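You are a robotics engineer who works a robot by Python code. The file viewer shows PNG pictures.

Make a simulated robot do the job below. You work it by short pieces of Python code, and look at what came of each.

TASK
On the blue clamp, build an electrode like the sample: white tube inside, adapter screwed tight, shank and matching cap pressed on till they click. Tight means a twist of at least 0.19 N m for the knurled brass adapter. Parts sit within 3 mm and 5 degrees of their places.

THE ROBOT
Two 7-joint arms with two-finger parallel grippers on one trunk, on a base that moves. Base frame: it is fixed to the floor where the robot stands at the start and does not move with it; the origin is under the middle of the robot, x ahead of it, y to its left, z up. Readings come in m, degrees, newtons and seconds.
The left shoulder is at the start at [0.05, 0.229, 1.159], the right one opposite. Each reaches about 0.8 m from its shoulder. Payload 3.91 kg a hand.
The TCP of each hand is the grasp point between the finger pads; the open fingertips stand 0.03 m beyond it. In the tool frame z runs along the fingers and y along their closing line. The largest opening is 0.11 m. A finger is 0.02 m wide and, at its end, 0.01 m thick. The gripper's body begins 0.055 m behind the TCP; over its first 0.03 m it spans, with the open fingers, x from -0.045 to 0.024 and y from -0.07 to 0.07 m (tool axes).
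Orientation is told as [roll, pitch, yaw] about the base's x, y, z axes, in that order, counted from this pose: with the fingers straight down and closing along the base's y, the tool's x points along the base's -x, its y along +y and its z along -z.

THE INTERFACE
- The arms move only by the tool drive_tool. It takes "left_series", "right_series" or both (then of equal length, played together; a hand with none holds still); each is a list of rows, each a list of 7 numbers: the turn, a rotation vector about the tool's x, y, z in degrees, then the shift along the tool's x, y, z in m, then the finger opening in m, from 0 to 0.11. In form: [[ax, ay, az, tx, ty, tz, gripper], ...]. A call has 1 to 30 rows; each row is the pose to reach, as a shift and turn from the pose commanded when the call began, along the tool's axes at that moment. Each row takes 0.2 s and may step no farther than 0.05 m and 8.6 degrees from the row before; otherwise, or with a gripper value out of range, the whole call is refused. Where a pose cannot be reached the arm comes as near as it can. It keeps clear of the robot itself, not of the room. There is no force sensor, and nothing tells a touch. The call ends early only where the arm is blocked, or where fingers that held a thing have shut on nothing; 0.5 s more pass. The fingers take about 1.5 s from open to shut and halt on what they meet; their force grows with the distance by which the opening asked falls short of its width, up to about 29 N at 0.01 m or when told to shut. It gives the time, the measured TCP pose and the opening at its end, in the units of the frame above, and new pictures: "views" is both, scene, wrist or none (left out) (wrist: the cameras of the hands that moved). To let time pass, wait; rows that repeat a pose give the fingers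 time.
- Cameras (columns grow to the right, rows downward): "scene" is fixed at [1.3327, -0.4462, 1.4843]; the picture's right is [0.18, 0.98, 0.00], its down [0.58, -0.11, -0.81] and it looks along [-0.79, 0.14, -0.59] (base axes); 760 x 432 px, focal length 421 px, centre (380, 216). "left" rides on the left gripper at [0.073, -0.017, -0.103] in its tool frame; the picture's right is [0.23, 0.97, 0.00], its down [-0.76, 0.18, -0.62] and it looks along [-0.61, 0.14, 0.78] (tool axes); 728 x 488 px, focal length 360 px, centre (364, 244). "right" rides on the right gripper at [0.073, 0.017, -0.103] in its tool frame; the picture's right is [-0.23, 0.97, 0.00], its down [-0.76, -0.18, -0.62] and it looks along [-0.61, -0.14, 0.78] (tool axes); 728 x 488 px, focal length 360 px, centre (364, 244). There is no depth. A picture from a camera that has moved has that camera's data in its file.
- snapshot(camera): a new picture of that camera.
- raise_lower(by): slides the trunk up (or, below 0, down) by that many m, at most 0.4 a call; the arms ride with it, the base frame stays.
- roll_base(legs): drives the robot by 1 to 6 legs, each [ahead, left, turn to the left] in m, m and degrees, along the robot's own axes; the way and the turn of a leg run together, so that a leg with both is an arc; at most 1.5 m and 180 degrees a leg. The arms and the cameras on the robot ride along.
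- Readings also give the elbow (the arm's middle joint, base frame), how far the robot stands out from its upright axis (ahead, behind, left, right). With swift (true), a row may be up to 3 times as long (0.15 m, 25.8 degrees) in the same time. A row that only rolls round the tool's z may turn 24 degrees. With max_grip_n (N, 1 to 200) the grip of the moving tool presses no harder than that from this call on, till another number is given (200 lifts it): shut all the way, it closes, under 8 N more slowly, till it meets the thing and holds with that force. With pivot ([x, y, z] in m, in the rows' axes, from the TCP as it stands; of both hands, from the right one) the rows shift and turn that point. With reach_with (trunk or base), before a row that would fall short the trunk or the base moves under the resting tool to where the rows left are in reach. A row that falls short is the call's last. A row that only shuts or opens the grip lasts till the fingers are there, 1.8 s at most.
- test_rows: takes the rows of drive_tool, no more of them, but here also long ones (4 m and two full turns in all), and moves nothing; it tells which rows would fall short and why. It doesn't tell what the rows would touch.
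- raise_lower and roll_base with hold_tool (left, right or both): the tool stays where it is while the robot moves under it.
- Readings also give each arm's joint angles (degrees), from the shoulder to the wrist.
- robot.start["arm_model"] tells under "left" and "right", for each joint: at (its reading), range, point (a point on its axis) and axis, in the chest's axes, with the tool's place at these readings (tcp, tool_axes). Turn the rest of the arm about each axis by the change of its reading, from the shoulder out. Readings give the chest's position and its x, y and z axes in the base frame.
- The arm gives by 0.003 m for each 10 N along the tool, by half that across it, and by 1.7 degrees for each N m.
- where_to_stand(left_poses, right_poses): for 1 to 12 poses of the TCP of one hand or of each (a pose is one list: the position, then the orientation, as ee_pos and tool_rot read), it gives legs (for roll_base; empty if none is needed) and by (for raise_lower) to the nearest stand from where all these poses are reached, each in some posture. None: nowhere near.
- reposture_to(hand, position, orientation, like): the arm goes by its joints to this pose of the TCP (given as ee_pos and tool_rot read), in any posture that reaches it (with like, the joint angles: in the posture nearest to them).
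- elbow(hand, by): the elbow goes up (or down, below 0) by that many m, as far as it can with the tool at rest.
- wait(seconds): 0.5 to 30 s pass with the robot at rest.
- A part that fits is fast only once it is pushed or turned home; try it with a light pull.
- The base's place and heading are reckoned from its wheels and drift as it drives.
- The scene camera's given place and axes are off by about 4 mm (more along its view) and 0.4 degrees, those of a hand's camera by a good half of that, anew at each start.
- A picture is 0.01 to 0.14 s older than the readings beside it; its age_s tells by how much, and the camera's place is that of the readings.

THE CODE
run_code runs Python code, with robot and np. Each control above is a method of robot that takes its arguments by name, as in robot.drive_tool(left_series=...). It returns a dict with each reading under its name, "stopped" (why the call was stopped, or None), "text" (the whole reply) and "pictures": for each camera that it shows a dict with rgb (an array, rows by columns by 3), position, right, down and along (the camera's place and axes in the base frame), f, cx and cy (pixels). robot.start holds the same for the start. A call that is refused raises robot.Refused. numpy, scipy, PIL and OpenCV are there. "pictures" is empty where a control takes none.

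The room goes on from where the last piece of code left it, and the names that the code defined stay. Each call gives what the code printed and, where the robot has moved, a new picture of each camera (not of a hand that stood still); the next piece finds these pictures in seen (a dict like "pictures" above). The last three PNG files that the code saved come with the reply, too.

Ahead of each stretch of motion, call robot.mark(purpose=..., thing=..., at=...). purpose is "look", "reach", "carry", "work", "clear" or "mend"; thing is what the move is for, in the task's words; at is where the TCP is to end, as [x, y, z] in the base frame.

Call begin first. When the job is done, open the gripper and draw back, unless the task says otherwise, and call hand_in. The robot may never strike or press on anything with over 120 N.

Request:
begin()

```text
The code runs in /workdir/runs/start0.
time: 0.0
left_ee_pos: [0.4951, -0.0001, 1.1313]
left_tool_rot: [0.0, -0.1, 0.1]
left_width: 0.1103
left_joint angles: [108.2, 7.8, -87.2, 68.6, -74.9, 101.3, -117.2]
left_elbow: [0.3448, 0.2515, 1.2561]
right_ee_pos: [0.26, -0.3262, 1.2149]
right_tool_rot: [0.0, 0.0, 0.0]
right_width: 0.11
right_joint angles: [15.4, 120.2, 22.0, 120.6, -43.8, 103.6, -141.7]
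right_elbow: [0.0293, -0.4926, 1.3193]
trunk travel left (down, up): [-0.379, 0.124]
robot x, y, heading: [0.0014, -0.0019, -0.2]
stands out: [0.541, 0.295, 0.313, 0.568]
chest position: [-0.0008, -0.0008, 1.1602]
chest axes: [[1.0, 0.0, 0.0], [0.0, 1.0, 0.0], [0.0, 0.0, 1.0]]
at 0 s; pictures: scene, right, left
```

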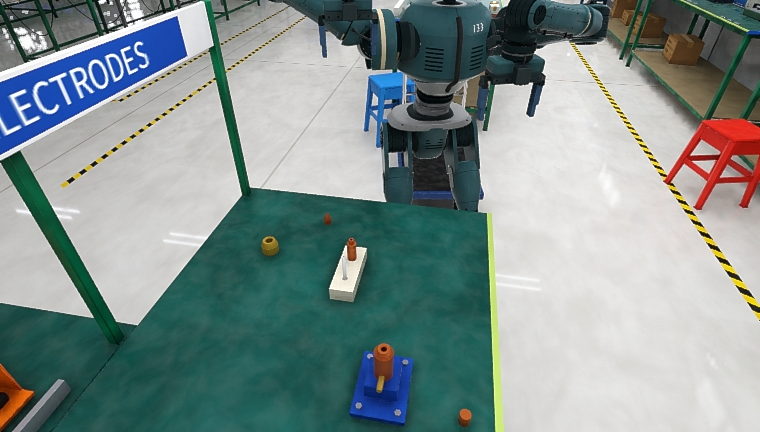

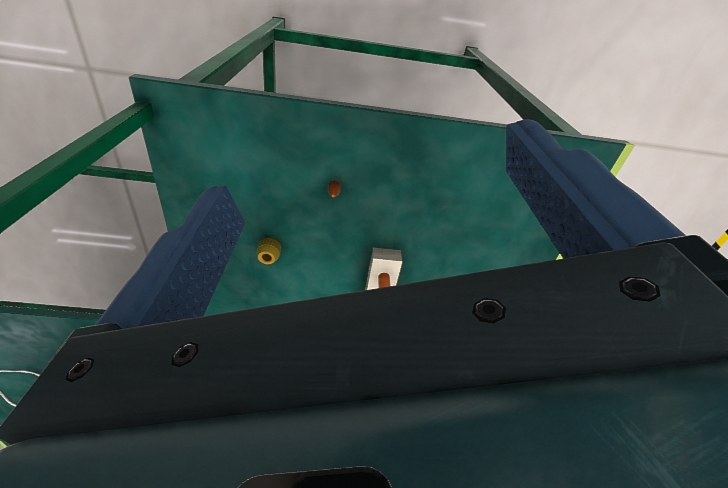

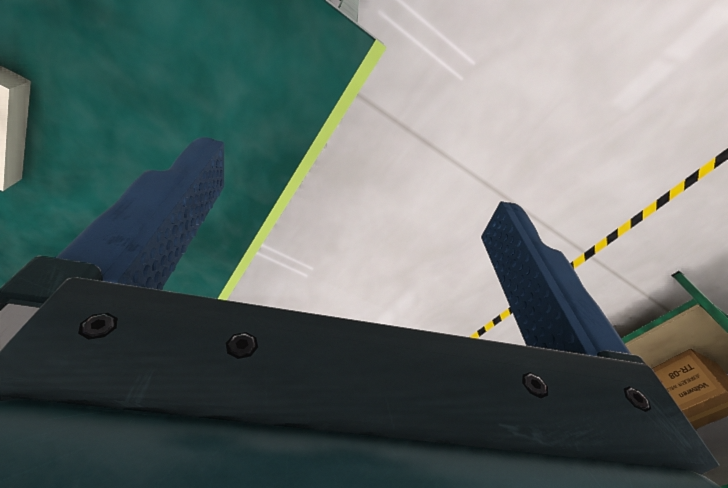

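```python
import numpy as np, cv2
from PIL import Image
S=robot.start
print({k:(v if k not in('pictures',) else None) for k,v in S.items()})
for c,p in S['pictures'].items():
    print(c,{k:v for k,v in p.items() if k!='rgb'})
def crop(p,x0,y0,x1,y1,s,name):
    im=p['rgb'] if isinstance(p,dict) else p
    im=Image.fromarray(np.asarray(im).astype(np.uint8)).crop((x0,y0,x1,y1)).resize(((x1-x0)*s,(y1-y0)*s),Image.BICUBIC); im.save(name)
crop(S['pictures']['scene'],230,190,410,320,6,'a.png')
crop(S['pictures']['scene'],330,320,510,432,6,'b.png')
crop(S['pictures']['right'],240,160,420,300,6,'c.png')
```

```text
{'stopped': None, 'text': 'time: 0.0\nleft_ee_pos: [0.4951, -0.0001, 1.1313]\nleft_tool_rot: [0.0, -0.1, 0.1]\nleft_width: 0.1103\nleft_joint angles: [108.2, 7.8, -87.2, 68.6, -74.9, 101.3, -117.2]\nleft_elbow: [0.3448, 0.2515, 1.2561]\nright_ee_pos: [0.26, -0.3262, 1.2149]\nright_tool_rot: [0.0, 0.0, 0.0]\nright_width: 0.11\nright_joint angles: [15.4, 120.2, 22.0, 120.6, -43.8, 103.6, -141.7]\nright_elbow: [0.0293, -0.4926, 1.3193]\ntrunk travel left (down, up): [-0.379, 0.124]\nrobot x, y, heading: [0.0014, -0.0019, -0.2]\nstands out: [0.541, 0.295, 0.313, 0.568]\nchest position: [-0.0008, -0.0008, 1.1602]\nchest axes: [[1.0, 0.0, 0.0], [0.0, 1.0, 0.0], [0.0, 0.0, 1.0]]', 'time': 0.0, 'left_ee_pos': [0.4951, -0.0001, 1.1313], 'left_tool_rot': [0.0, -0.1, 0.1], 'left_width': 0.1103, 'left_joint angles': [108.2, 7.8, -87.2, 68.6, -74.9, 101.3, -117.2], 'left_elbow': [0.3448, 0.2515, 1.2561], 'right_ee_pos': [0.26, -0.3262, 1.2149], 'right_tool_rot': [0.0, 0.0, 0.0], 'right_width': 0.11, 'right_joint angles': [15.4, 120.2, 22.0, 120.6, -43.8, 103.6, -141.7], 'right_elbow': [0.0293, -0.4926, 1.3193], 'trunk travel left (down, up)': [-0.379, 0.124], 'robot x, y, heading':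 [0.0014, -0.0019, -0.2], 'stands out': [0.541, 0.295, 0.313, 0.568], 'chest position': [-0.0008, -0.0008, 1.1602], 'chest axes': [[1.0, 0.0, 0.0], [0.0, 1.0, 0.0], [0.0, 0.0, 1.0]], 'pictures': None, 'arm_model': {'left': {'at': [108.16, 7.81, -87.18, 68.59, -74.92, 101.29, -117.17], 'range': [[-66.0, 170.0], [-23.0, 147.0], [-147.0, 147.0], [2.0, 144.0], [-164.0, 164.0], [-115.0, 115.0], [-172.0, 172.0]], 'point': [[0.05, 0.1646, 0.0], [0.05, 0.229, 0.0], [0.1375, 0.2416, 0.0287], [0.3441, 0.2513, 0.0975], [0.4039, 0.1774, 0.1214], [0.4956, -0.0004, 0.1613], [0.4956, -0.0004, 0.1063]], 'axis': [[0.0, -1.0, 0.0], [-0.3117, 0.0, 0.9502], [-0.9414, -0.1359, -0.3088], [0.3177, -0.0488, -0.9469], [-0.4494, 0.8716, -0.1957], [0.8888, 0.4582, -0.0002], [0.0002, 0.0001, 1.0]], 'slides': [False, False, False, False, False, False, False], 'tcp': [0.4956, -0.0004, -0.0287], 'tool_axes': [[-1.0, -0.0018, 0.0002], [-0.0018, 1.0, -0.0001], [-0.0002, -0.0001, -1.0]]}, 'right': {'at': [15.44, 120.16, 22.04, 120.56, -43.79, 103.61, -141.74], 'range': [[-66.0, 170.0], [-23.0, 147.0], [-147.0, 147.0], [2.0, 144.0], [-164.0, 164.0], [-115.0, 115.0], [-172.0, 172.0]], 'point': [[0.05, -0.1646, 0.0], [0.05, -0.229, 0.0], [0.0376, -0.3094, 0.045], [0.0247, -0.4933, 0.1613], [0.1038, -0.4485, 0.198], [0.2595, -0.3257, 0.246], [0.2595, -0.3256, 0.191]], 'axis': [[0.0, -1.0, 0.0], [-0.9639, 0.0, -0.2662], [-0.1337, -0.8646, 0.4843], [-0.5751, 0.4657, 0.6726], [0.763, 0.6019, 0.2356], [-0.6194, 0.7851, 0.0001], [0.0002, 0.0003, -1.0]], 'slides': [False, False, False, False, False, False, False], 'tcp': [0.2595, -0.3256, 0.056], 'tool_axes': [[-1.0, -0.0001, -0.0002], [-0.0001, 1.0, 0.0003], [0.0002, 0.0003, -1.0]]}}}
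scene {'position': array([ 1.3327, -0.4462,  1.4843]), 'right': array([0.1786, 0.9839, 0.    ]), 'down': array([ 0.5835, -0.1059, -0.8052]), 'along': array([-0.7922,  0.1438, -0.5931]), 'f': 420.9, 'cx': 380.0, 'cy': 216.0, 'age_s': 0.049}
right {'position': array([ 0.1854, -0.3073,  1.3165]), 'right': array([ 2.266e-01,  9.740e-01, -3.000e-04]), 'down': array([ 0.7609, -0.1769,  0.6243]), 'along': array([ 0.608 , -0.1417, -0.7812]), 'f': 360.3, 'cx': 364.0, 'cy': 244.0, 'age_s': 0.03}
left {'position': array([ 0.4226, -0.018 ,  1.2334]), 'right': array([-2.282e-01,  9.736e-01,  1.000e-04]), 'down': array([0.7607, 0.1782, 0.6241]), 'along': array([ 0.6077,  0.1424, -0.7813]), 'f': 360.3, 'cx': 364.0, 'cy': 244.0, 'age_s': 0.034}
at 0 s; pictures: a.png, b.png, c.png
```

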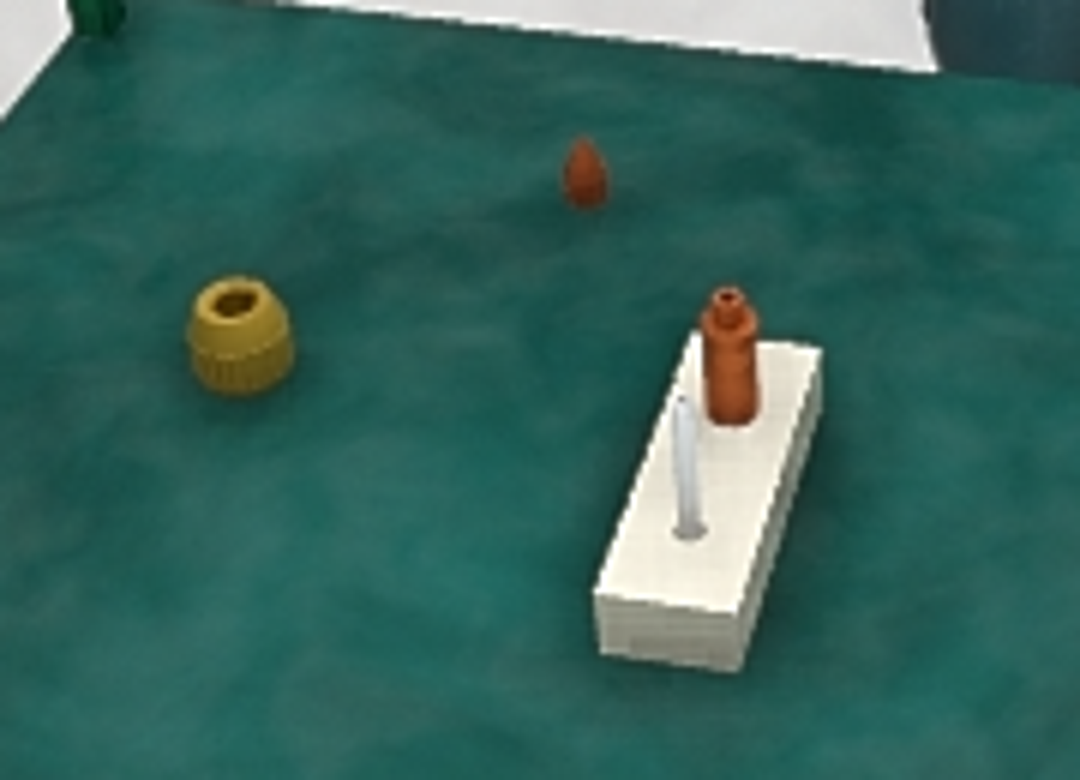

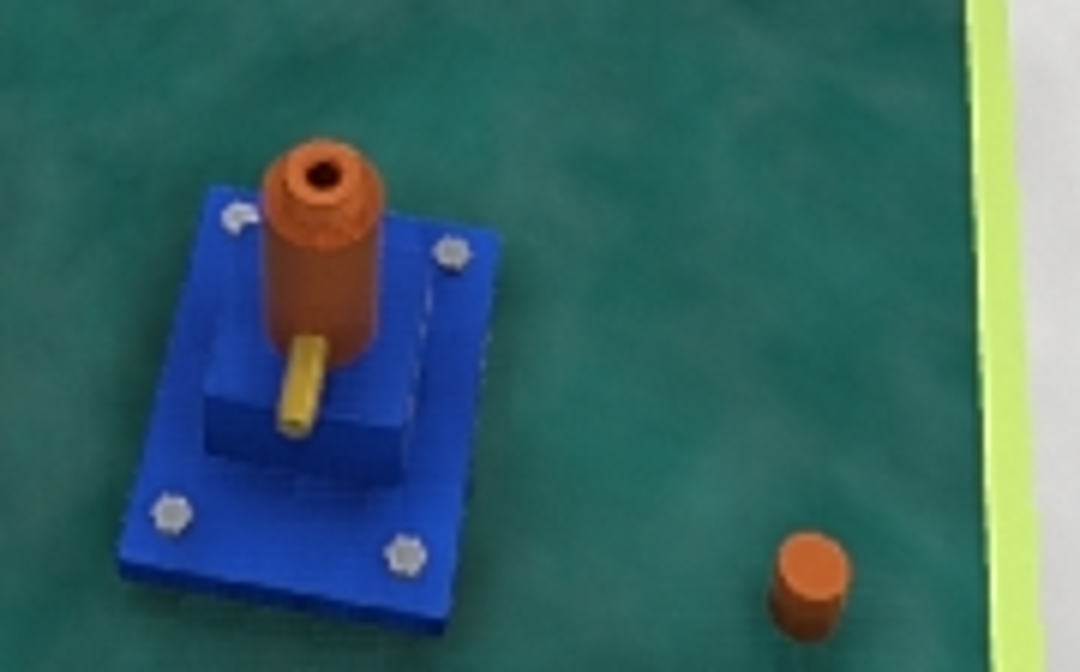

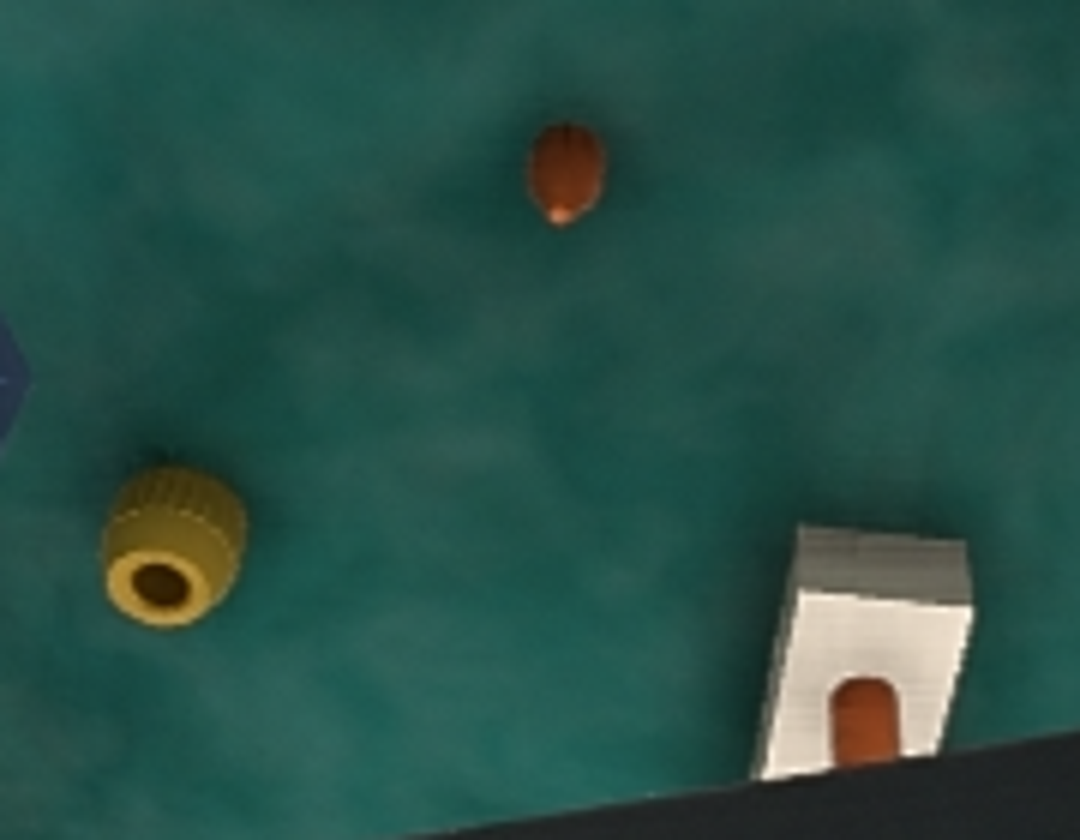

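```python
from scipy.spatial.transform import Rotation as Rot
def ray(p,u,v):
    d=p['along']+p['right']*(u-p['cx'])/p['f']+p['down']*(v-p['cy'])/p['f']
    return np.array(p['position']),d/np.linalg.norm(d)
def onz(p,u,v,z):
    o,d=ray(p,u,v); return o+d*(z-o[2])/d[2]
def proj(p,X):
    r=np.asarray(X)-p['position']; z=r@p['along']
    return np.stack([p['cx']+p['f']*(r@p['right'])/z,p['cy']+p['f']*(r@p['down'])/z],-1)
def tri(obs):
    A=np.zeros((3,3));b=np.zeros(3)
    for p,u,v in obs:
        o,d=ray(p,u,v);M=np.eye(3)-np.outer(d,d);A+=M;b+=M@o
    X=np.linalg.solve(A,b)
    return X,[np.round(proj(p,X)-[u,v],1) for p,u,v in obs]
np.set_printoptions(precision=4,suppress=True)
sc=S['pictures']['scene'];r0=S['pictures']['right'];l0=S['pictures']['left']
print('adapter top',tri([(sc,230+236/6,190+301/6),(r0,240+160/6,160+584/6)]))
print('cap tip',tri([(sc,230+583/6,190+139/6),(r0,240+560/6,160+216/6)]))
print('stand corner',tri([(sc,230+823/6,190+348/6),(r0,240+973/6,160+604/6)]))
print('stand corner',tri([(sc,230+693/6,190+333/6),(r0,240+797/6,160+590/6)]))
print('table corner',tri([(sc,492,213),(r0,634,144),(l0,386,45)]))
crop(sc,0,0,760,432,2,'a.png')
crop(r0,0,0,728,488,2,'b.png')
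```

```text
adapter top (array([ 0.538 , -0.5628,  0.8521]), [array([1.3, 0.4]), array([-1.8,  0.5])])
cap tip (array([ 0.4489, -0.4199,  0.8488]), [array([1.5, 0.2]), array([-2.5,  0.4])])
stand corner (array([ 0.6004, -0.3399,  0.848 ]), [array([ 1.5, -0.1]), array([-2. ,  0.1])])
stand corner (array([ 0.5836, -0.3881,  0.8484]), [array([1.5, 0. ]), array([-2.1,  0.2])])
table corner (array([0.4828, 0.0199, 0.8187]), [array([ 1.8, -0.5]), array([-4.1,  2. ]), array([ 0.8, -4.1])])
at 0 s; pictures: a.png, b.png
```

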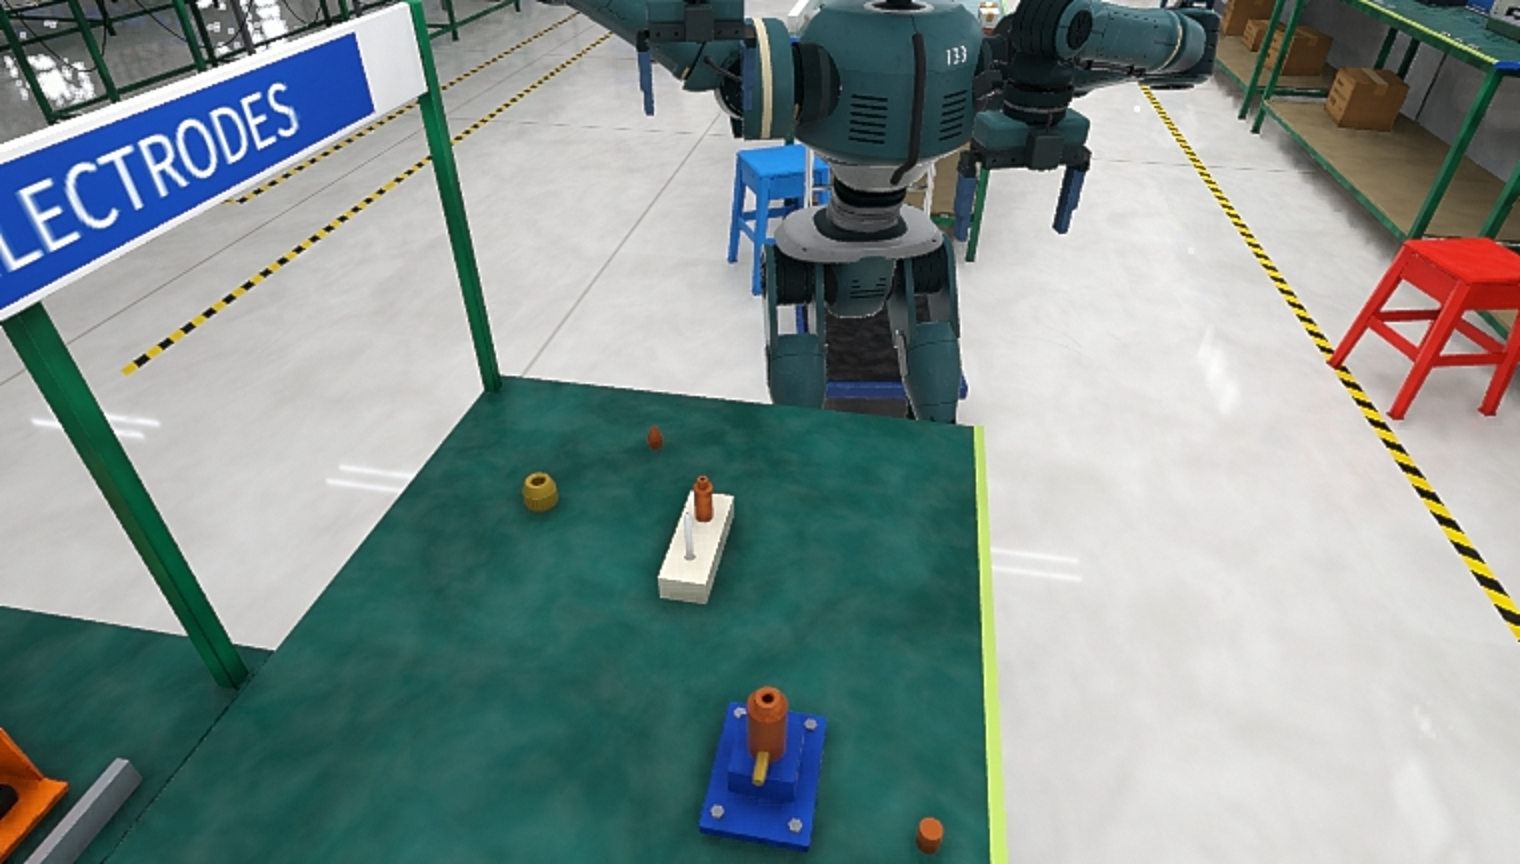

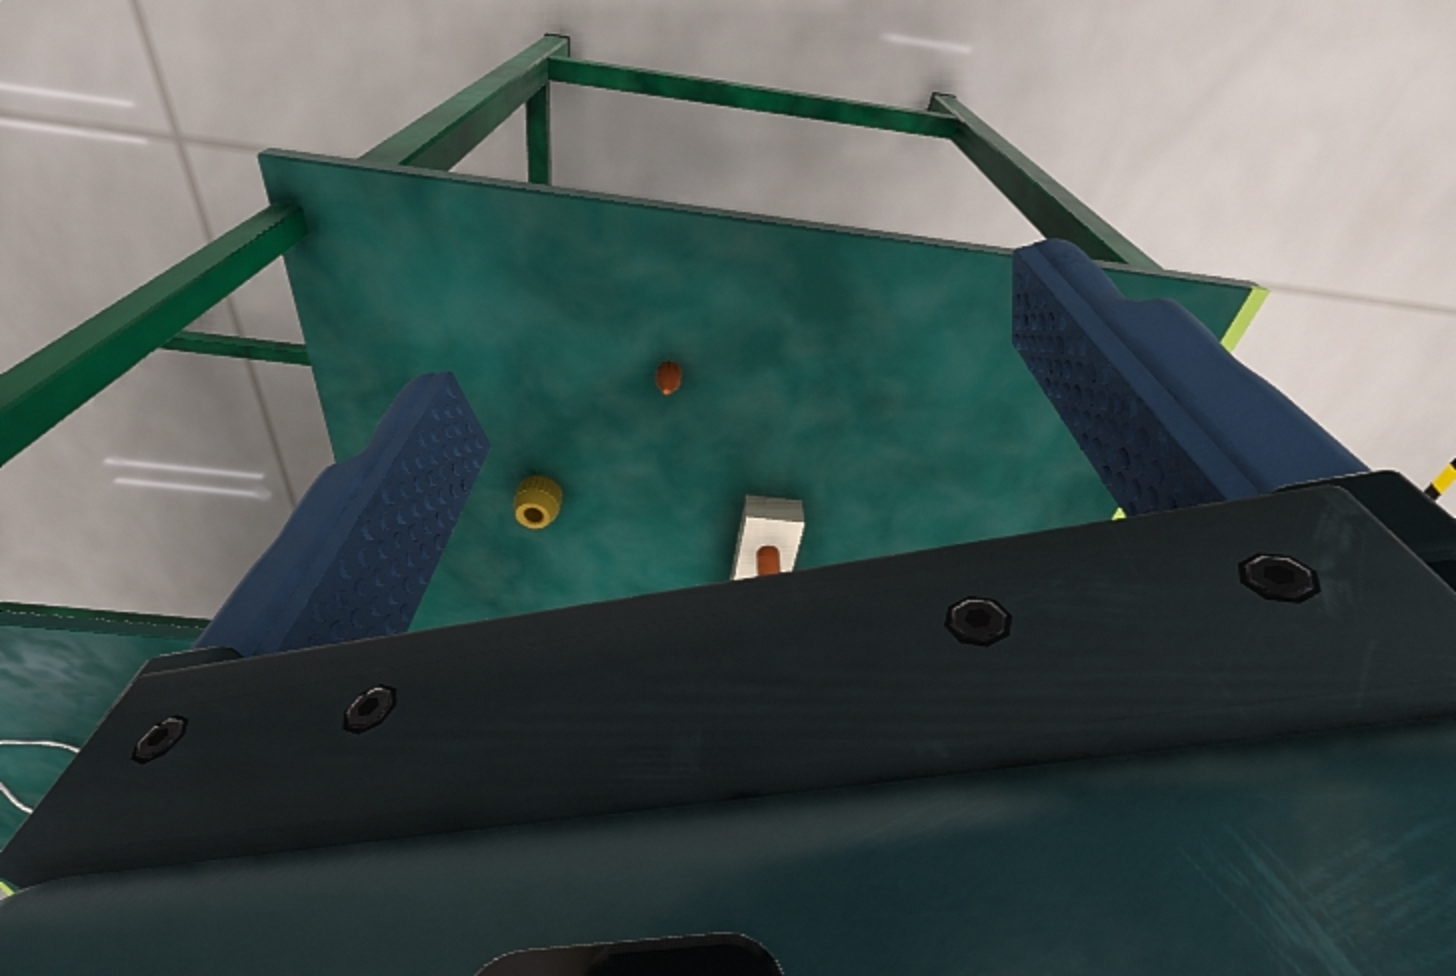

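```python
zt=0.82
for n,(u,v,z) in dict(cornerFL=(492,213,zt),front=(503,431,zt),cornerB=(250,188,zt),back=(135,326,zt),back2=(52,431,zt),post1=(246,194,zt),post2=(117,341,zt),
  flatcap=(464.5,421.5,zt),cl1=(330+120/6,320+578/6,zt),cl2=(330+443/6,320+636/6,zt),tubehole=(230+689/6,190+530/6,0.848),shankb=(230+732/6,190+412/6,0.848),
  st1=(230+596/6,190+592/6,0.848),st2=(230+738/6,190+611/6,0.848),st1b=(230+600/6,190+655/6,zt),redstool=(697,209,0),red2=(665,182,0),red3=(744,207,0)).items():
    print(n,onz(sc,u,v,z))
for z in (0.83,):
    for u,v in [(240,217),(451,252),(171,512),(405,554)]: print(onz(sc,330+u/6,320+v/6,z))
for z in (0.9,0.92,0.94,0.96): print(z,onz(sc,330+324/6,320+175/6,z))
print([onz(sc,u,432,zt) for u in (0,200,380,500)])
```

```text
cornerFL [0.4858 0.0134 0.82  ]
front [ 1.0404 -0.1967  0.82  ]
cornerB [ 0.2416 -0.6346  0.82  ]
back [ 0.7179 -0.8237  0.82  ]
back2 [ 0.9138 -0.894   0.82  ]
post1 [ 0.2723 -0.6438  0.82  ]
post2 [ 0.7496 -0.8473  0.82  ]
flatcap [ 1.0151 -0.2511  0.82  ]
cl1 [ 0.974  -0.4304  0.82  ]
cl2 [ 1.0049 -0.3483  0.82  ]
tubehole [ 0.6889 -0.4052  0.848 ]
shankb [ 0.6302 -0.3824  0.848 ]
st1 [ 0.713 -0.44   0.848]
st2 [ 0.7306 -0.3931  0.848 ]
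st1b [ 0.7162 -0.4409  0.82  ]
redstool [-0.3761  1.8238  0.    ]
red2 [-0.6866  1.8547  0.    ]
red3 [-0.3432  2.1234  0.    ]
[ 0.8753 -0.3815  0.83  ]
[ 0.8984 -0.3218  0.83  ]
[ 0.9636 -0.4148  0.83  ]
[ 0.9865 -0.3548  0.83  ]
0.9 [ 0.9151 -0.3637  0.9   ]
0.92 [ 0.9294 -0.3666  0.92  ]
0.94 [ 0.9437 -0.3694  0.94  ]
0.96 [ 0.958  -0.3722  0.96  ]
[array([ 0.901 , -0.9735,  0.82  ]), array([ 0.957 , -0.6649,  0.82  ]), array([ 1.0074, -0.3871,  0.82  ]), array([ 1.041, -0.202,  0.82 ])]
at 0 s; pictures: none, as the robot has not moved
```

```python
O=np.array([0.486,0.0134]);a=np.radians(-20.7);U=np.array([np.cos(a),np.sin(a)]);V=np.array([np.sin(a),-np.cos(a)])
def uv(X): r=np.asarray(X)[:2]-O; return np.array([r@U,r@V])
def xy(u,v): return O+u*U+v*V
for n,(u,v) in dict(legF=(470,51),legB=(278,22)).items(): print(n,onz(r0,u,v,0),uv(onz(r0,u,v,0)))
P=dict(clamp=[0.931,-0.368,0.95],clampH=[0.931,-0.368,1.07],tube=[0.689,-0.405,0.91],tubeH=[0.689,-0.405,1.0],shank=[0.63,-0.382,0.9],adapter=[0.538,-0.563,0.855],cap=[0.449,-0.42,0.855],flat=[1.015,-0.251,0.855])
def ws(names,yaw,hand='right'):
    try:
        r=robot.where_to_stand(**{hand+'_poses':[P[n]+[0,0,yaw] for n in names]})
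        print(names,yaw,r['text'])
    except robot.Refused as e: print(names,e)
ws(['adapter'],-30);ws(['tube'],-20);ws(['clamp','clampH'],-60);ws(['clamp','clampH','tube','tubeH','shank'],-90);ws(list(P),-90);ws([k for k in P if k!='adapter'],-90)
crop(sc,340,60,520,230,6,'a.png')
crop(l0,280,0,460,120,6,'b.png')
```

```text
legF [ 0.5005 -0.0246  0.    ] [0.027  0.0304]
legB [ 0.2815 -0.6068  0.    ] [0.0279 0.6524]
['adapter'] -30 legs: [[0.15, 0.0, 0.0]]
by: 0.0
['tube'] -20 legs: [[0.15, 0.0, 0.0], [0.0, 0.0, 15.0]]
by: 0.0
['clamp', 'clampH'] -60 legs: [[0.675, 0.3, 0.0]]
by: 0.0
['clamp', 'clampH', 'tube', 'tubeH', 'shank'] -90 legs: [[0.675, 0.3, 0.0]]
by: 0.0
['clamp', 'clampH', 'tube', 'tubeH', 'shank', 'adapter', 'cap', 'flat'] -90 legs: [[0.9, 0.075, 0.0], [0.0, 0.0, -30.0]]
by: 0.0
['clamp', 'clampH', 'tube', 'tubeH', 'shank', 'cap', 'flat'] -90 legs: [[0.75, 0.225, 0.0], [0.0, 0.0, -15.0]]
by: 0.0
at 0 s; pictures: scene, a.png, b.png
```

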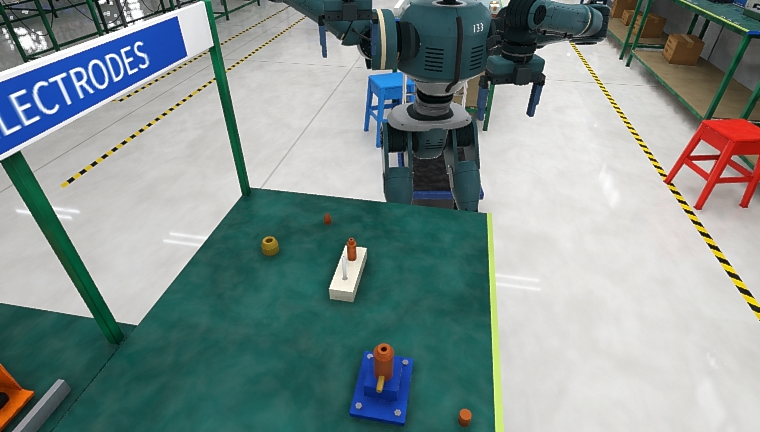

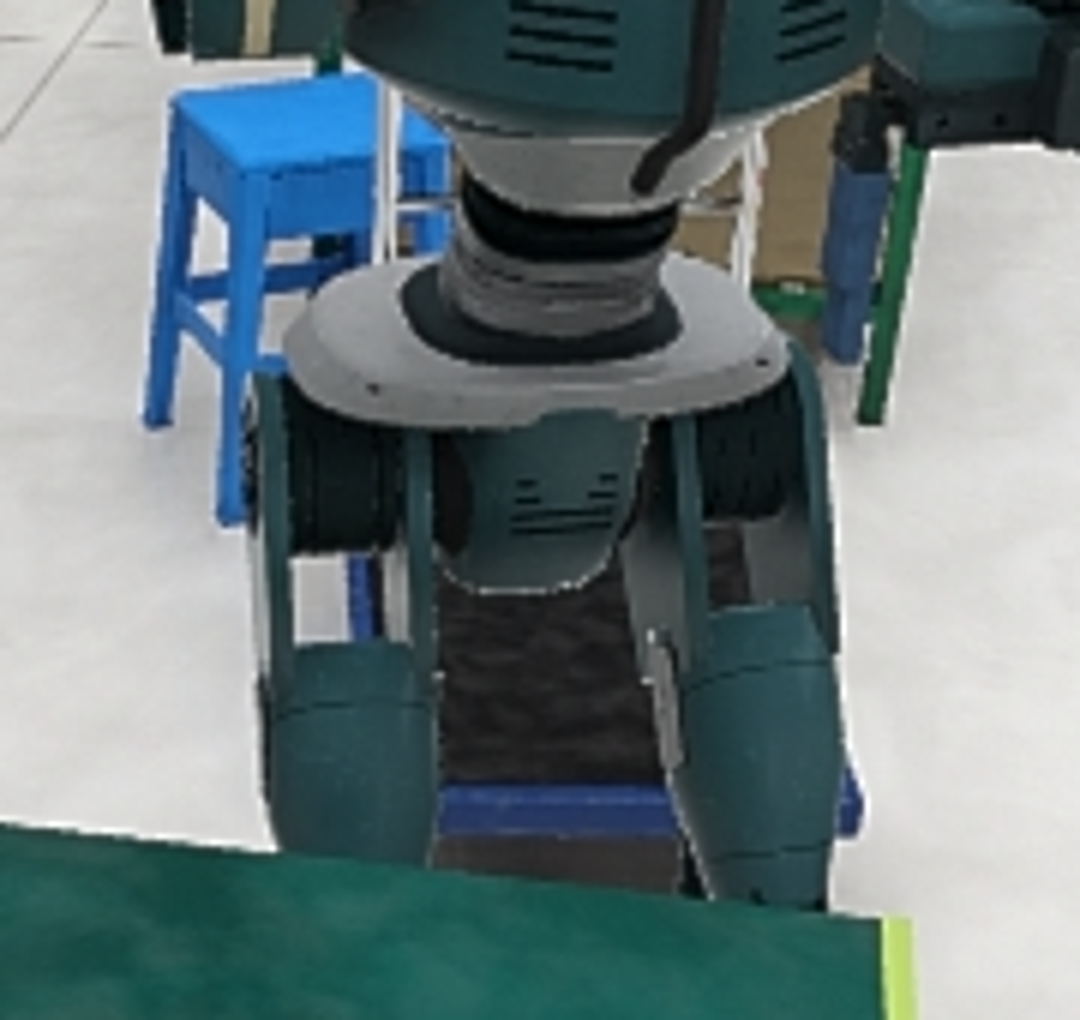

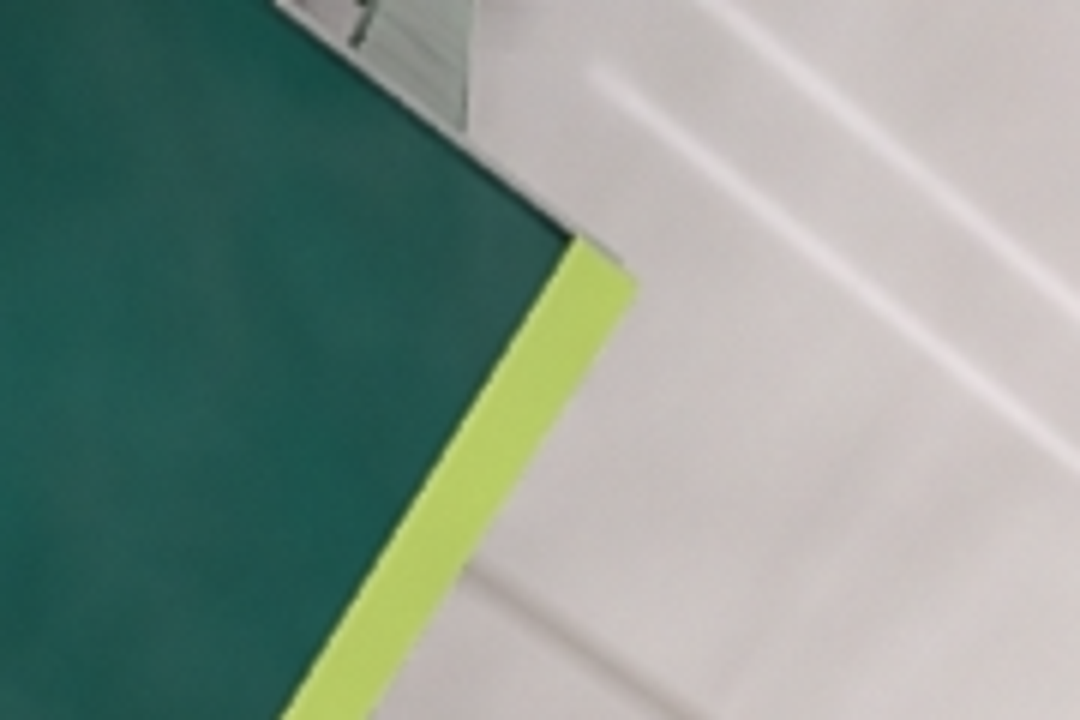

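```python
R0=np.diag([-1.,1,-1])
def RR(rpy): return Rot.from_euler('xyz',rpy,degrees=True).as_matrix()@R0
def rpy(R): return Rot.from_matrix(R@R0).as_euler('xyz',degrees=True)
def rz(d): return Rot.from_euler('z',d,degrees=True).as_matrix()
def row(p0,Rc,p,R,g):
    return list(Rot.from_matrix(Rc.T@R).as_rotvec(degrees=True))+list(Rc.T@(np.asarray(p)-p0))+[g]
def trial(u,v,h,seq,verbose=False):
    b=np.append(xy(u,v),0)
    p0=np.array(S['right_ee_pos']);Rc=RR(S['right_tool_rot'])
    rows=[[float(x) for x in row(p0,Rc,rz(-h)@(np.array(p)-b),RR([0,0,y-h]),0.05)] for p,y in seq]
    try:
        r=robot.test_rows(right_series=rows); print(u,v,h,r['text'][:900])
    except robot.Refused as e: print('ref',e)
def up(n,z): return P[n][:2]+[z]
for (u,v,h) in [(0.37,-0.27,-45),(0.38,-0.25,-55),(0.36,-0.26,-35)]:
    y=-140
    seq=[(up('tube',1.0),y),(P['tube'],y),(up('tube',1.03),y),(up('clamp',1.03),y),(P['clamp'],y),(up('clamp',1.03),y),(up('adapter',0.98),y),(P['adapter'],y),(up('adapter',0.98),y),(up('clamp',1.03),-90),(P['clamp'],-90)]
    trial(u,v,h,seq)
```

```text
0.37 -0.27 -45 every row is in reach
0.38 -0.25 -55 every row is in reach
0.36 -0.26 -35 every row is in reach
at 0 s; pictures: scene
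```

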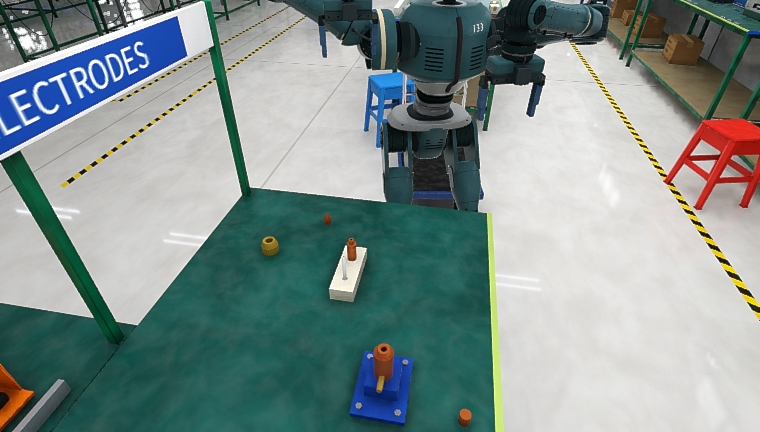

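```python
for (u,v,h) in [(0.37,-0.27,-45),(0.37,-0.29,-45),(0.37,-0.31,-45),(0.41,-0.28,-50)]:
    y=-140
    seq=[(P['tube'],y),(P['clamp'],y),(up('adapter',0.95),y),(P['adapter'],y),(up('clamp',1.03),y),(P['shank'],y),(up('clamp',1.08),y),(P['cap'],y),(up('clamp',1.08),y),(P['flat'],y)]
    trial(u,v,h,seq)
trial(0.37,-0.27,-45,[(P['tube'],-140)]+[(P['clamp'],y) for y in (-140,-100,-80,-60,-50,-40,-30,-20,-10)])
trial(0.37,-0.27,-45,[(P['tube'],-140)]+[(P['clamp'],y) for y in (-140,-200,-260,-300,-320,-340,-360,-380,-400)])
```

```text
0.37 -0.27 -45 every row is in reach
0.37 -0.29 -45 every row is in reach
0.37 -0.31 -45 right hand would fall short: row 4 (row 4: the arm is stretched; short by 0.026 m and 0.0 degrees; another posture of the arm reaches the last pose; with reach_with the robot looks for a place from which the rows are in reach)
0.41 -0.28 -50 every row is in reach
0.37 -0.27 -45 every row is in reach
0.37 -0.27 -45 right hand would fall short: row 4, 5, 6, 7, 8, 9 (row 4: joint 7 at its end (1 is at the shoulder); short by 0.001 m and 112.0 degrees; another posture of the arm reaches the last pose; with reach_with the robot looks for a place from which the rows are in reach)
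at 0 s; pictures: scene
```

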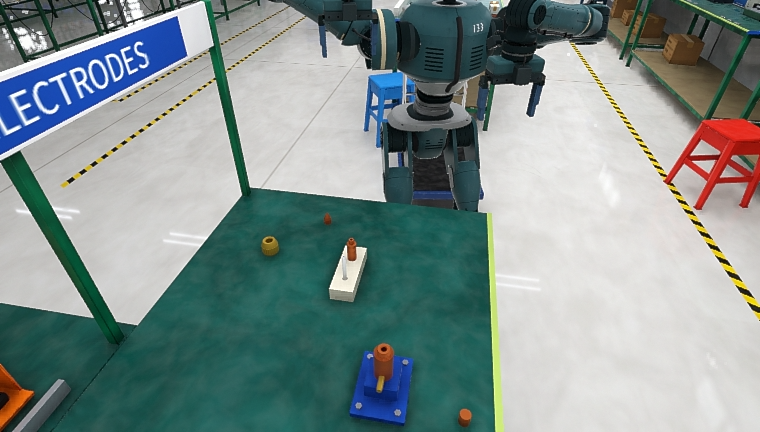

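```python
def se2exp(l):
    t=np.radians(l[2])
    M=np.eye(2) if abs(t)<1e-9 else np.array([[np.sin(t),-(1-np.cos(t))],[1-np.cos(t),np.sin(t)]])/t
    return M
def legs_to(wps):
    cur=np.zeros(3);L=[]
    for w in wps:
        d=rz(-cur[2])[:2,:2]@(np.array(w[:2])-cur[:2]);t=w[2]-cur[2]
        L.append([float(x) for x in np.linalg.solve(se2exp([0,0,t]),d)]+[float(t)]);cur=np.array(w,float)
    return L
def clear(L,fr=0.36,bk=0.295,hw=0.313):
    cur=np.zeros(3);out=[]
    for l in L:
        m=9
        for s in np.linspace(0,1,50):
            ls=np.array(l)*s;p=cur[:2]+rz(cur[2])[:2,:2]@se2exp(ls)@ls[:2];h=cur[2]+ls[2]
            for q in (xy(0.01,0.01),xy(0.05,0.01)):
                r=rz(-h)[:2,:2]@(q-p);dx=max(r[0]-fr,-bk-r[0]);dy=abs(r[1])-hw
                m=min(m,np.hypot(max(dx,0),max(dy,0))+min(max(dx,dy),0))
        cur=np.append(p,h);out.append(round(m,3))
    return out,cur
g=list(xy(0.38,-0.265))+[-45]
for w in [(0.12,0.48,0),(0.15,0.52,0),(0.2,0.55,-15),(0.2,0.55,-20),(0.15,0.55,-20)]:
    L=legs_to([w,g]);print(np.round(L,3).tolist(),clear(L))
```

```text
[[0.12, 0.48, 0.0], [0.911, -0.015, -45.0]] ([np.float64(0.052), np.float64(0.055)], array([  0.9351,   0.127 , -45.    ]))
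[[0.15, 0.52, 0.0], [0.899, -0.064, -45.0]] ([np.float64(0.04), np.float64(0.066)], array([  0.9351,   0.127 , -45.    ]))
[[0.127, 0.573, -15.0], [0.858, 0.001, -30.0]] ([np.float64(0.072), np.float64(0.059)], array([  0.9351,   0.127 , -45.    ]))
[[0.102, 0.579, -20.0], [0.854, 0.039, -25.0]] ([np.float64(0.096), np.float64(0.049)], array([  0.9351,   0.127 , -45.    ]))
[[0.052, 0.571, -20.0], [0.897, 0.066, -25.0]] ([np.float64(0.122), np.float64(0.04)], array([  0.9351,   0.127 , -45.    ]))
at 0 s; pictures: none, as the robot has not moved
```

```python
L=legs_to([(0.18,0.57,-15),g]);print(L,clear(L))
robot.mark(purpose="reach",thing="white tube",at=[0.689,-0.405,0.91])
r=robot.roll_base(legs=L);print(r['text'])
last=r
```

```text
[[0.1043579143698309, 0.5903026212284535, -15.0], [0.8855652707049589, -0.006173805921414, -30.0]] ([np.float64(0.089), np.float64(0.062)], array([  0.9351,   0.127 , -45.    ]))
time: 10.0
left_ee_pos: [1.2925, -0.2424, 1.1314]
left_tool_rot: [0.0, 0.0, -44.3]
left_width: 0.1103
left_joint angles: [108.2, 7.8, -87.2, 68.6, -74.9, 101.3, -117.2]
left_elbow: [1.3629, 0.0457, 1.2558]
right_ee_pos: [0.8954, -0.309, 1.215]
right_tool_rot: [0.0, 0.0, -44.4]
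right_width: 0.11
right_joint angles: [15.4, 120.2, 22.0, 120.5, -43.8, 103.6, -141.7]
right_elbow: [0.6132, -0.2639, 1.3191]
trunk travel left (down, up): [-0.379, 0.124]
robot x, y, heading: [0.9407, 0.1031, -44.3]
stands out: [0.541, 0.295, 0.313, 0.568]
chest position: [0.9382, 0.1037, 1.1582]
chest axes: [[0.7145, -0.6996, 0.0002], [0.6996, 0.7145, 0.0], [-0.0002, 0.0002, 1.0]]
at 10 s; pictures: scene, right, left
```

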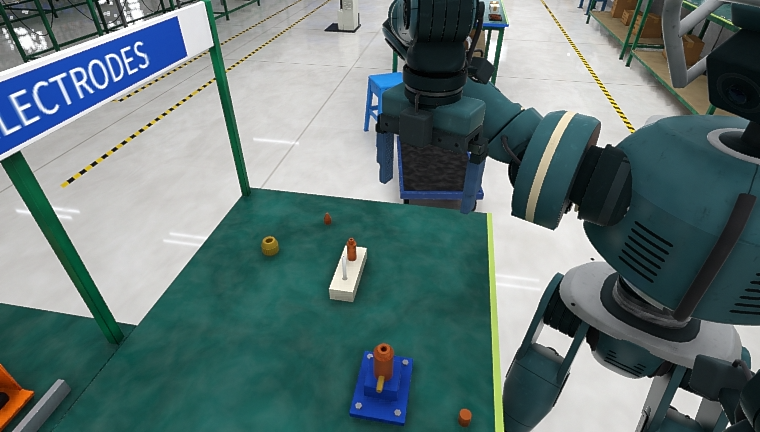

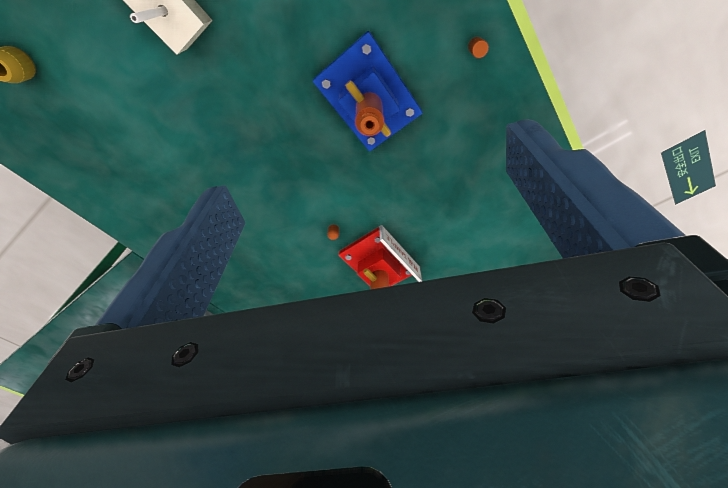

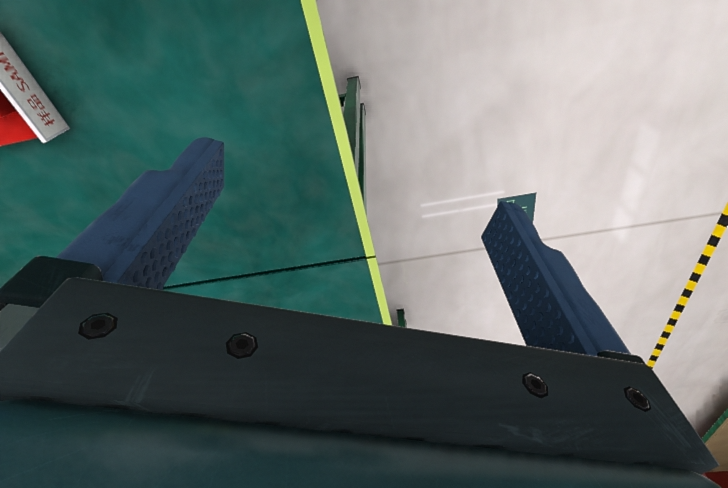

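```python
PIC={}
def keep(n,r=None):
    PIC[n]=dict(pics={k:dict(v) for k,v in seen.items()},r={k:v for k,v in (r or last).items() if k!='pictures'})
keep(1)
r1=seen['right'];l1=seen['left'];s1=seen['scene']
print({k:v for k,v in r1.items() if k!='rgb'})
crop(r1,300,20,500,160,6,'a.png')
crop(r1,300,200,450,300,8,'b.png')
crop(r1,0,0,220,100,6,'c.png')
print('sample',onz(r1,380,258,0.83),'cap3',onz(r1,334,229,0.82),'flat',onz(r1,480,48,0.845),'hole',onz(r1,369,124,0.922))
```

```text
{'position': array([ 0.8539, -0.2447,  1.3166]), 'right': array([ 0.8437,  0.5368, -0.0008]), 'down': array([ 0.4203, -0.6599,  0.6228]), 'along': array([ 0.3338, -0.5257, -0.7824]), 'f': 360.3, 'cx': 364.0, 'cy': 244.0, 'age_s': 0.047}
sample [ 1.1026 -0.5832  0.83  ] cap3 [ 1.0051 -0.5783  0.82  ] flat [ 1.0124 -0.2421  0.845 ] hole [ 0.9358 -0.3637  0.922 ]
at 10 s; pictures: a.png, b.png, c.png
```

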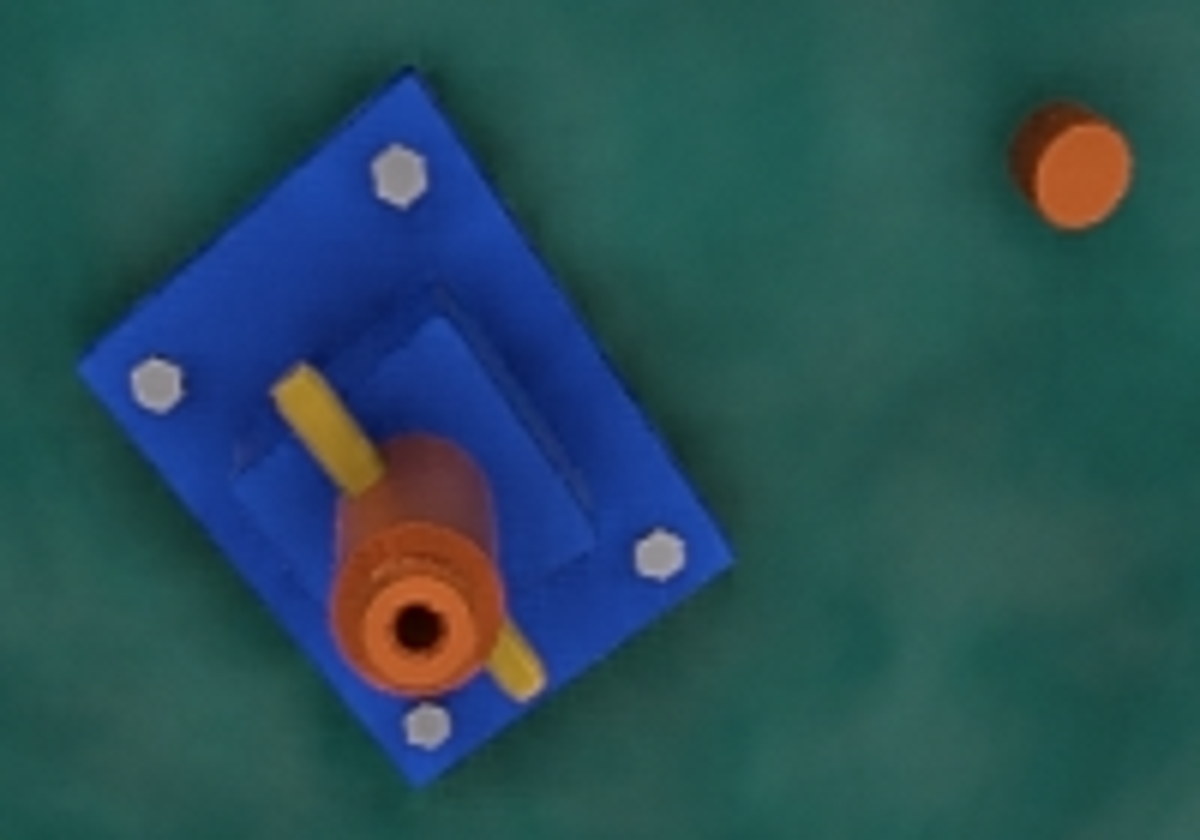

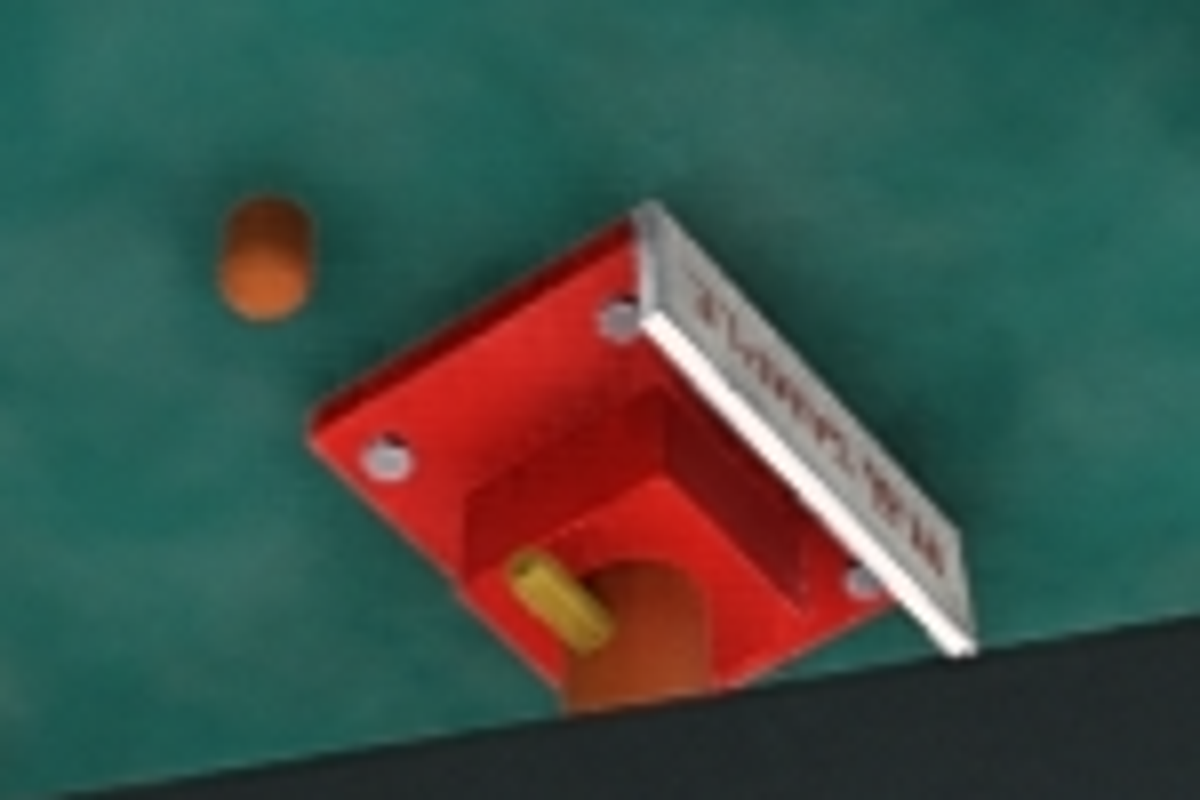

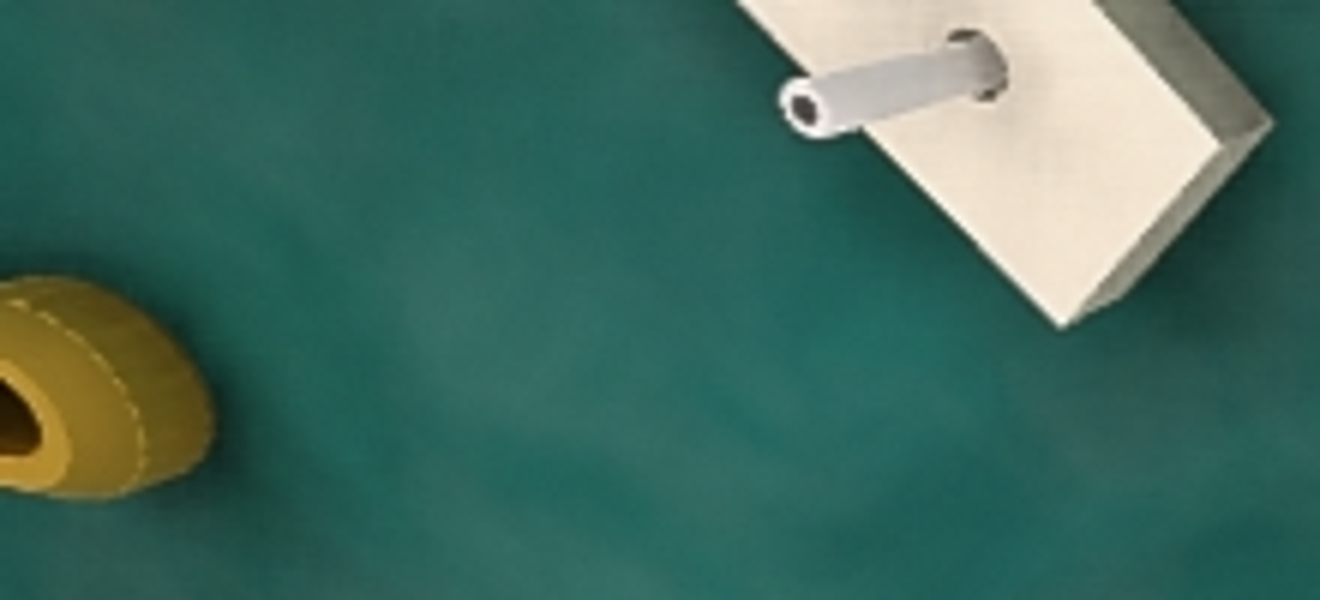

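```python
from scipy.spatial.transform import Slerp
cmd=dict(p=np.array(last['right_ee_pos']),e=np.array(last['right_tool_rot'],float),g=0.11)
def plan(wps,vmax=0.04,wmax=7.5,blend=0.03,ramp=2.0):
    # wps: list of (pos, rpy) ; rounded corners, eased speed
    Q=[np.r_[cmd['p'],cmd['e']]]+[np.r_[p,e] for p,e in wps]
    pts=[Q[0]]
    for i in range(1,len(Q)-1):
        a,b,c=Q[i-1],Q[i],Q[i+1]
        bl=blend[i-1] if np.ndim(blend) else blend
        fa=min(0.5,bl/max(np.linalg.norm((b-a)[:3]),1e-6));fc=min(0.5,bl/max(np.linalg.norm((c-b)[:3]),1e-6))
        A=b+(a-b)*fa;C=b+(c-b)*fc
        for t in np.linspace(0,1,12): pts.append((1-t)**2*A+2*t*(1-t)*b+t*t*C)
    pts.append(Q[-1]);pts=np.array(pts)
    d=np.diff(pts,axis=0);c=np.r_[0,np.cumsum(np.maximum(np.linalg.norm(d[:,:3],axis=1)/vmax,np.linalg.norm(d[:,3:],axis=1)/wmax)+1e-9)]
    n=1
    while True:
        k=np.arange(n)+1.0;v=np.minimum(1,np.minimum(k,k[::-1])/(ramp+1))
        if v.sum()>=c[-1]: break
        n+=1
    s=np.cumsum(v)/v.sum()*c[-1]
    return [np.array([np.interp(x,c,pts[:,j]) for j in range(6)]) for x in s]
def rows_of(path,g):
    Rc=RR(cmd['e']);gs=g if np.ndim(g) else [g]*len(path)
    return [[float(x) for x in row(cmd['p'],Rc,q[:3],RR(q[3:]),gg)] for q,gg in zip(path,gs)]
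def show(r):
    print('t',r['time'],'pos',r['right_ee_pos'],'rot',r['right_tool_rot'],'w',r['right_width'],'err mm',np.round((np.array(r['right_ee_pos'])-cmd['p'])*1000,2),'q',r['right_joint angles'],'chest',r['chest position'],'stop',r['stopped'])
def run(path,g=None,**kw):
    global last
    if g is None: g=cmd['g']
    r=robot.drive_tool(right_series=rows_of(path,g),**kw)
    cmd.update(p=path[-1][:3].copy(),e=path[-1][3:].copy(),g=g[-1] if np.ndim(g) else g)
    last=r;show(r)
    if r['stopped']: print(r['text'])
    return r
def test(path,g=None):
    print(len(path),robot.test_rows(right_series=rows_of(path,cmd['g'] if g is None else g))['text'])
path=plan([([0.855,-0.327,1.18],[0,-22,-52])])
robot.mark(purpose="look",thing="sample",at=[0.855,-0.327,1.18])
r=run(path,0.06);print(r['text'])
```

```text
t 11.6 pos [0.8548, -0.3282, 1.1797] rot [0.3, -22.1, -51.8] w 0.0596 err mm [-0.2 -1.2 -0.3] q [64.7, 114.4, -18.4, 136.0, -60.6, 96.2, -138.9] chest [0.9385, 0.1033, 1.1583] stop None
time: 11.6
left_ee_pos: [1.293, -0.2427, 1.1312]
left_tool_rot: [0.0, 0.0, -44.3]
left_width: 0.1103
left_joint angles: [108.1, 7.8, -87.2, 68.6, -74.9, 101.3, -117.2]
left_elbow: [1.3629, 0.0457, 1.2558]
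right_ee_pos: [0.8548, -0.3282, 1.1797]
right_tool_rot: [0.3, -22.1, -51.8]
right_width: 0.0596
right_joint angles: [64.7, 114.4, -18.4, 136.0, -60.6, 96.2, -138.9]
right_elbow: [0.5389, -0.2287, 1.2315]
right joints allow a turn about the tool's z of: [330.0, -40.0]
trunk travel left (down, up): [-0.379, 0.124]
robot x, y, heading: [0.9409, 0.1029, -44.3]
stands out: [0.542, 0.295, 0.313, 0.587]
chest position: [0.9385, 0.1033, 1.1583]
chest axes: [[0.7145, -0.6997, 0.0], [0.6997, 0.7145, 0.0], [0.0, 0.0, 1.0]]
at 12 s; pictures: scene, right
```

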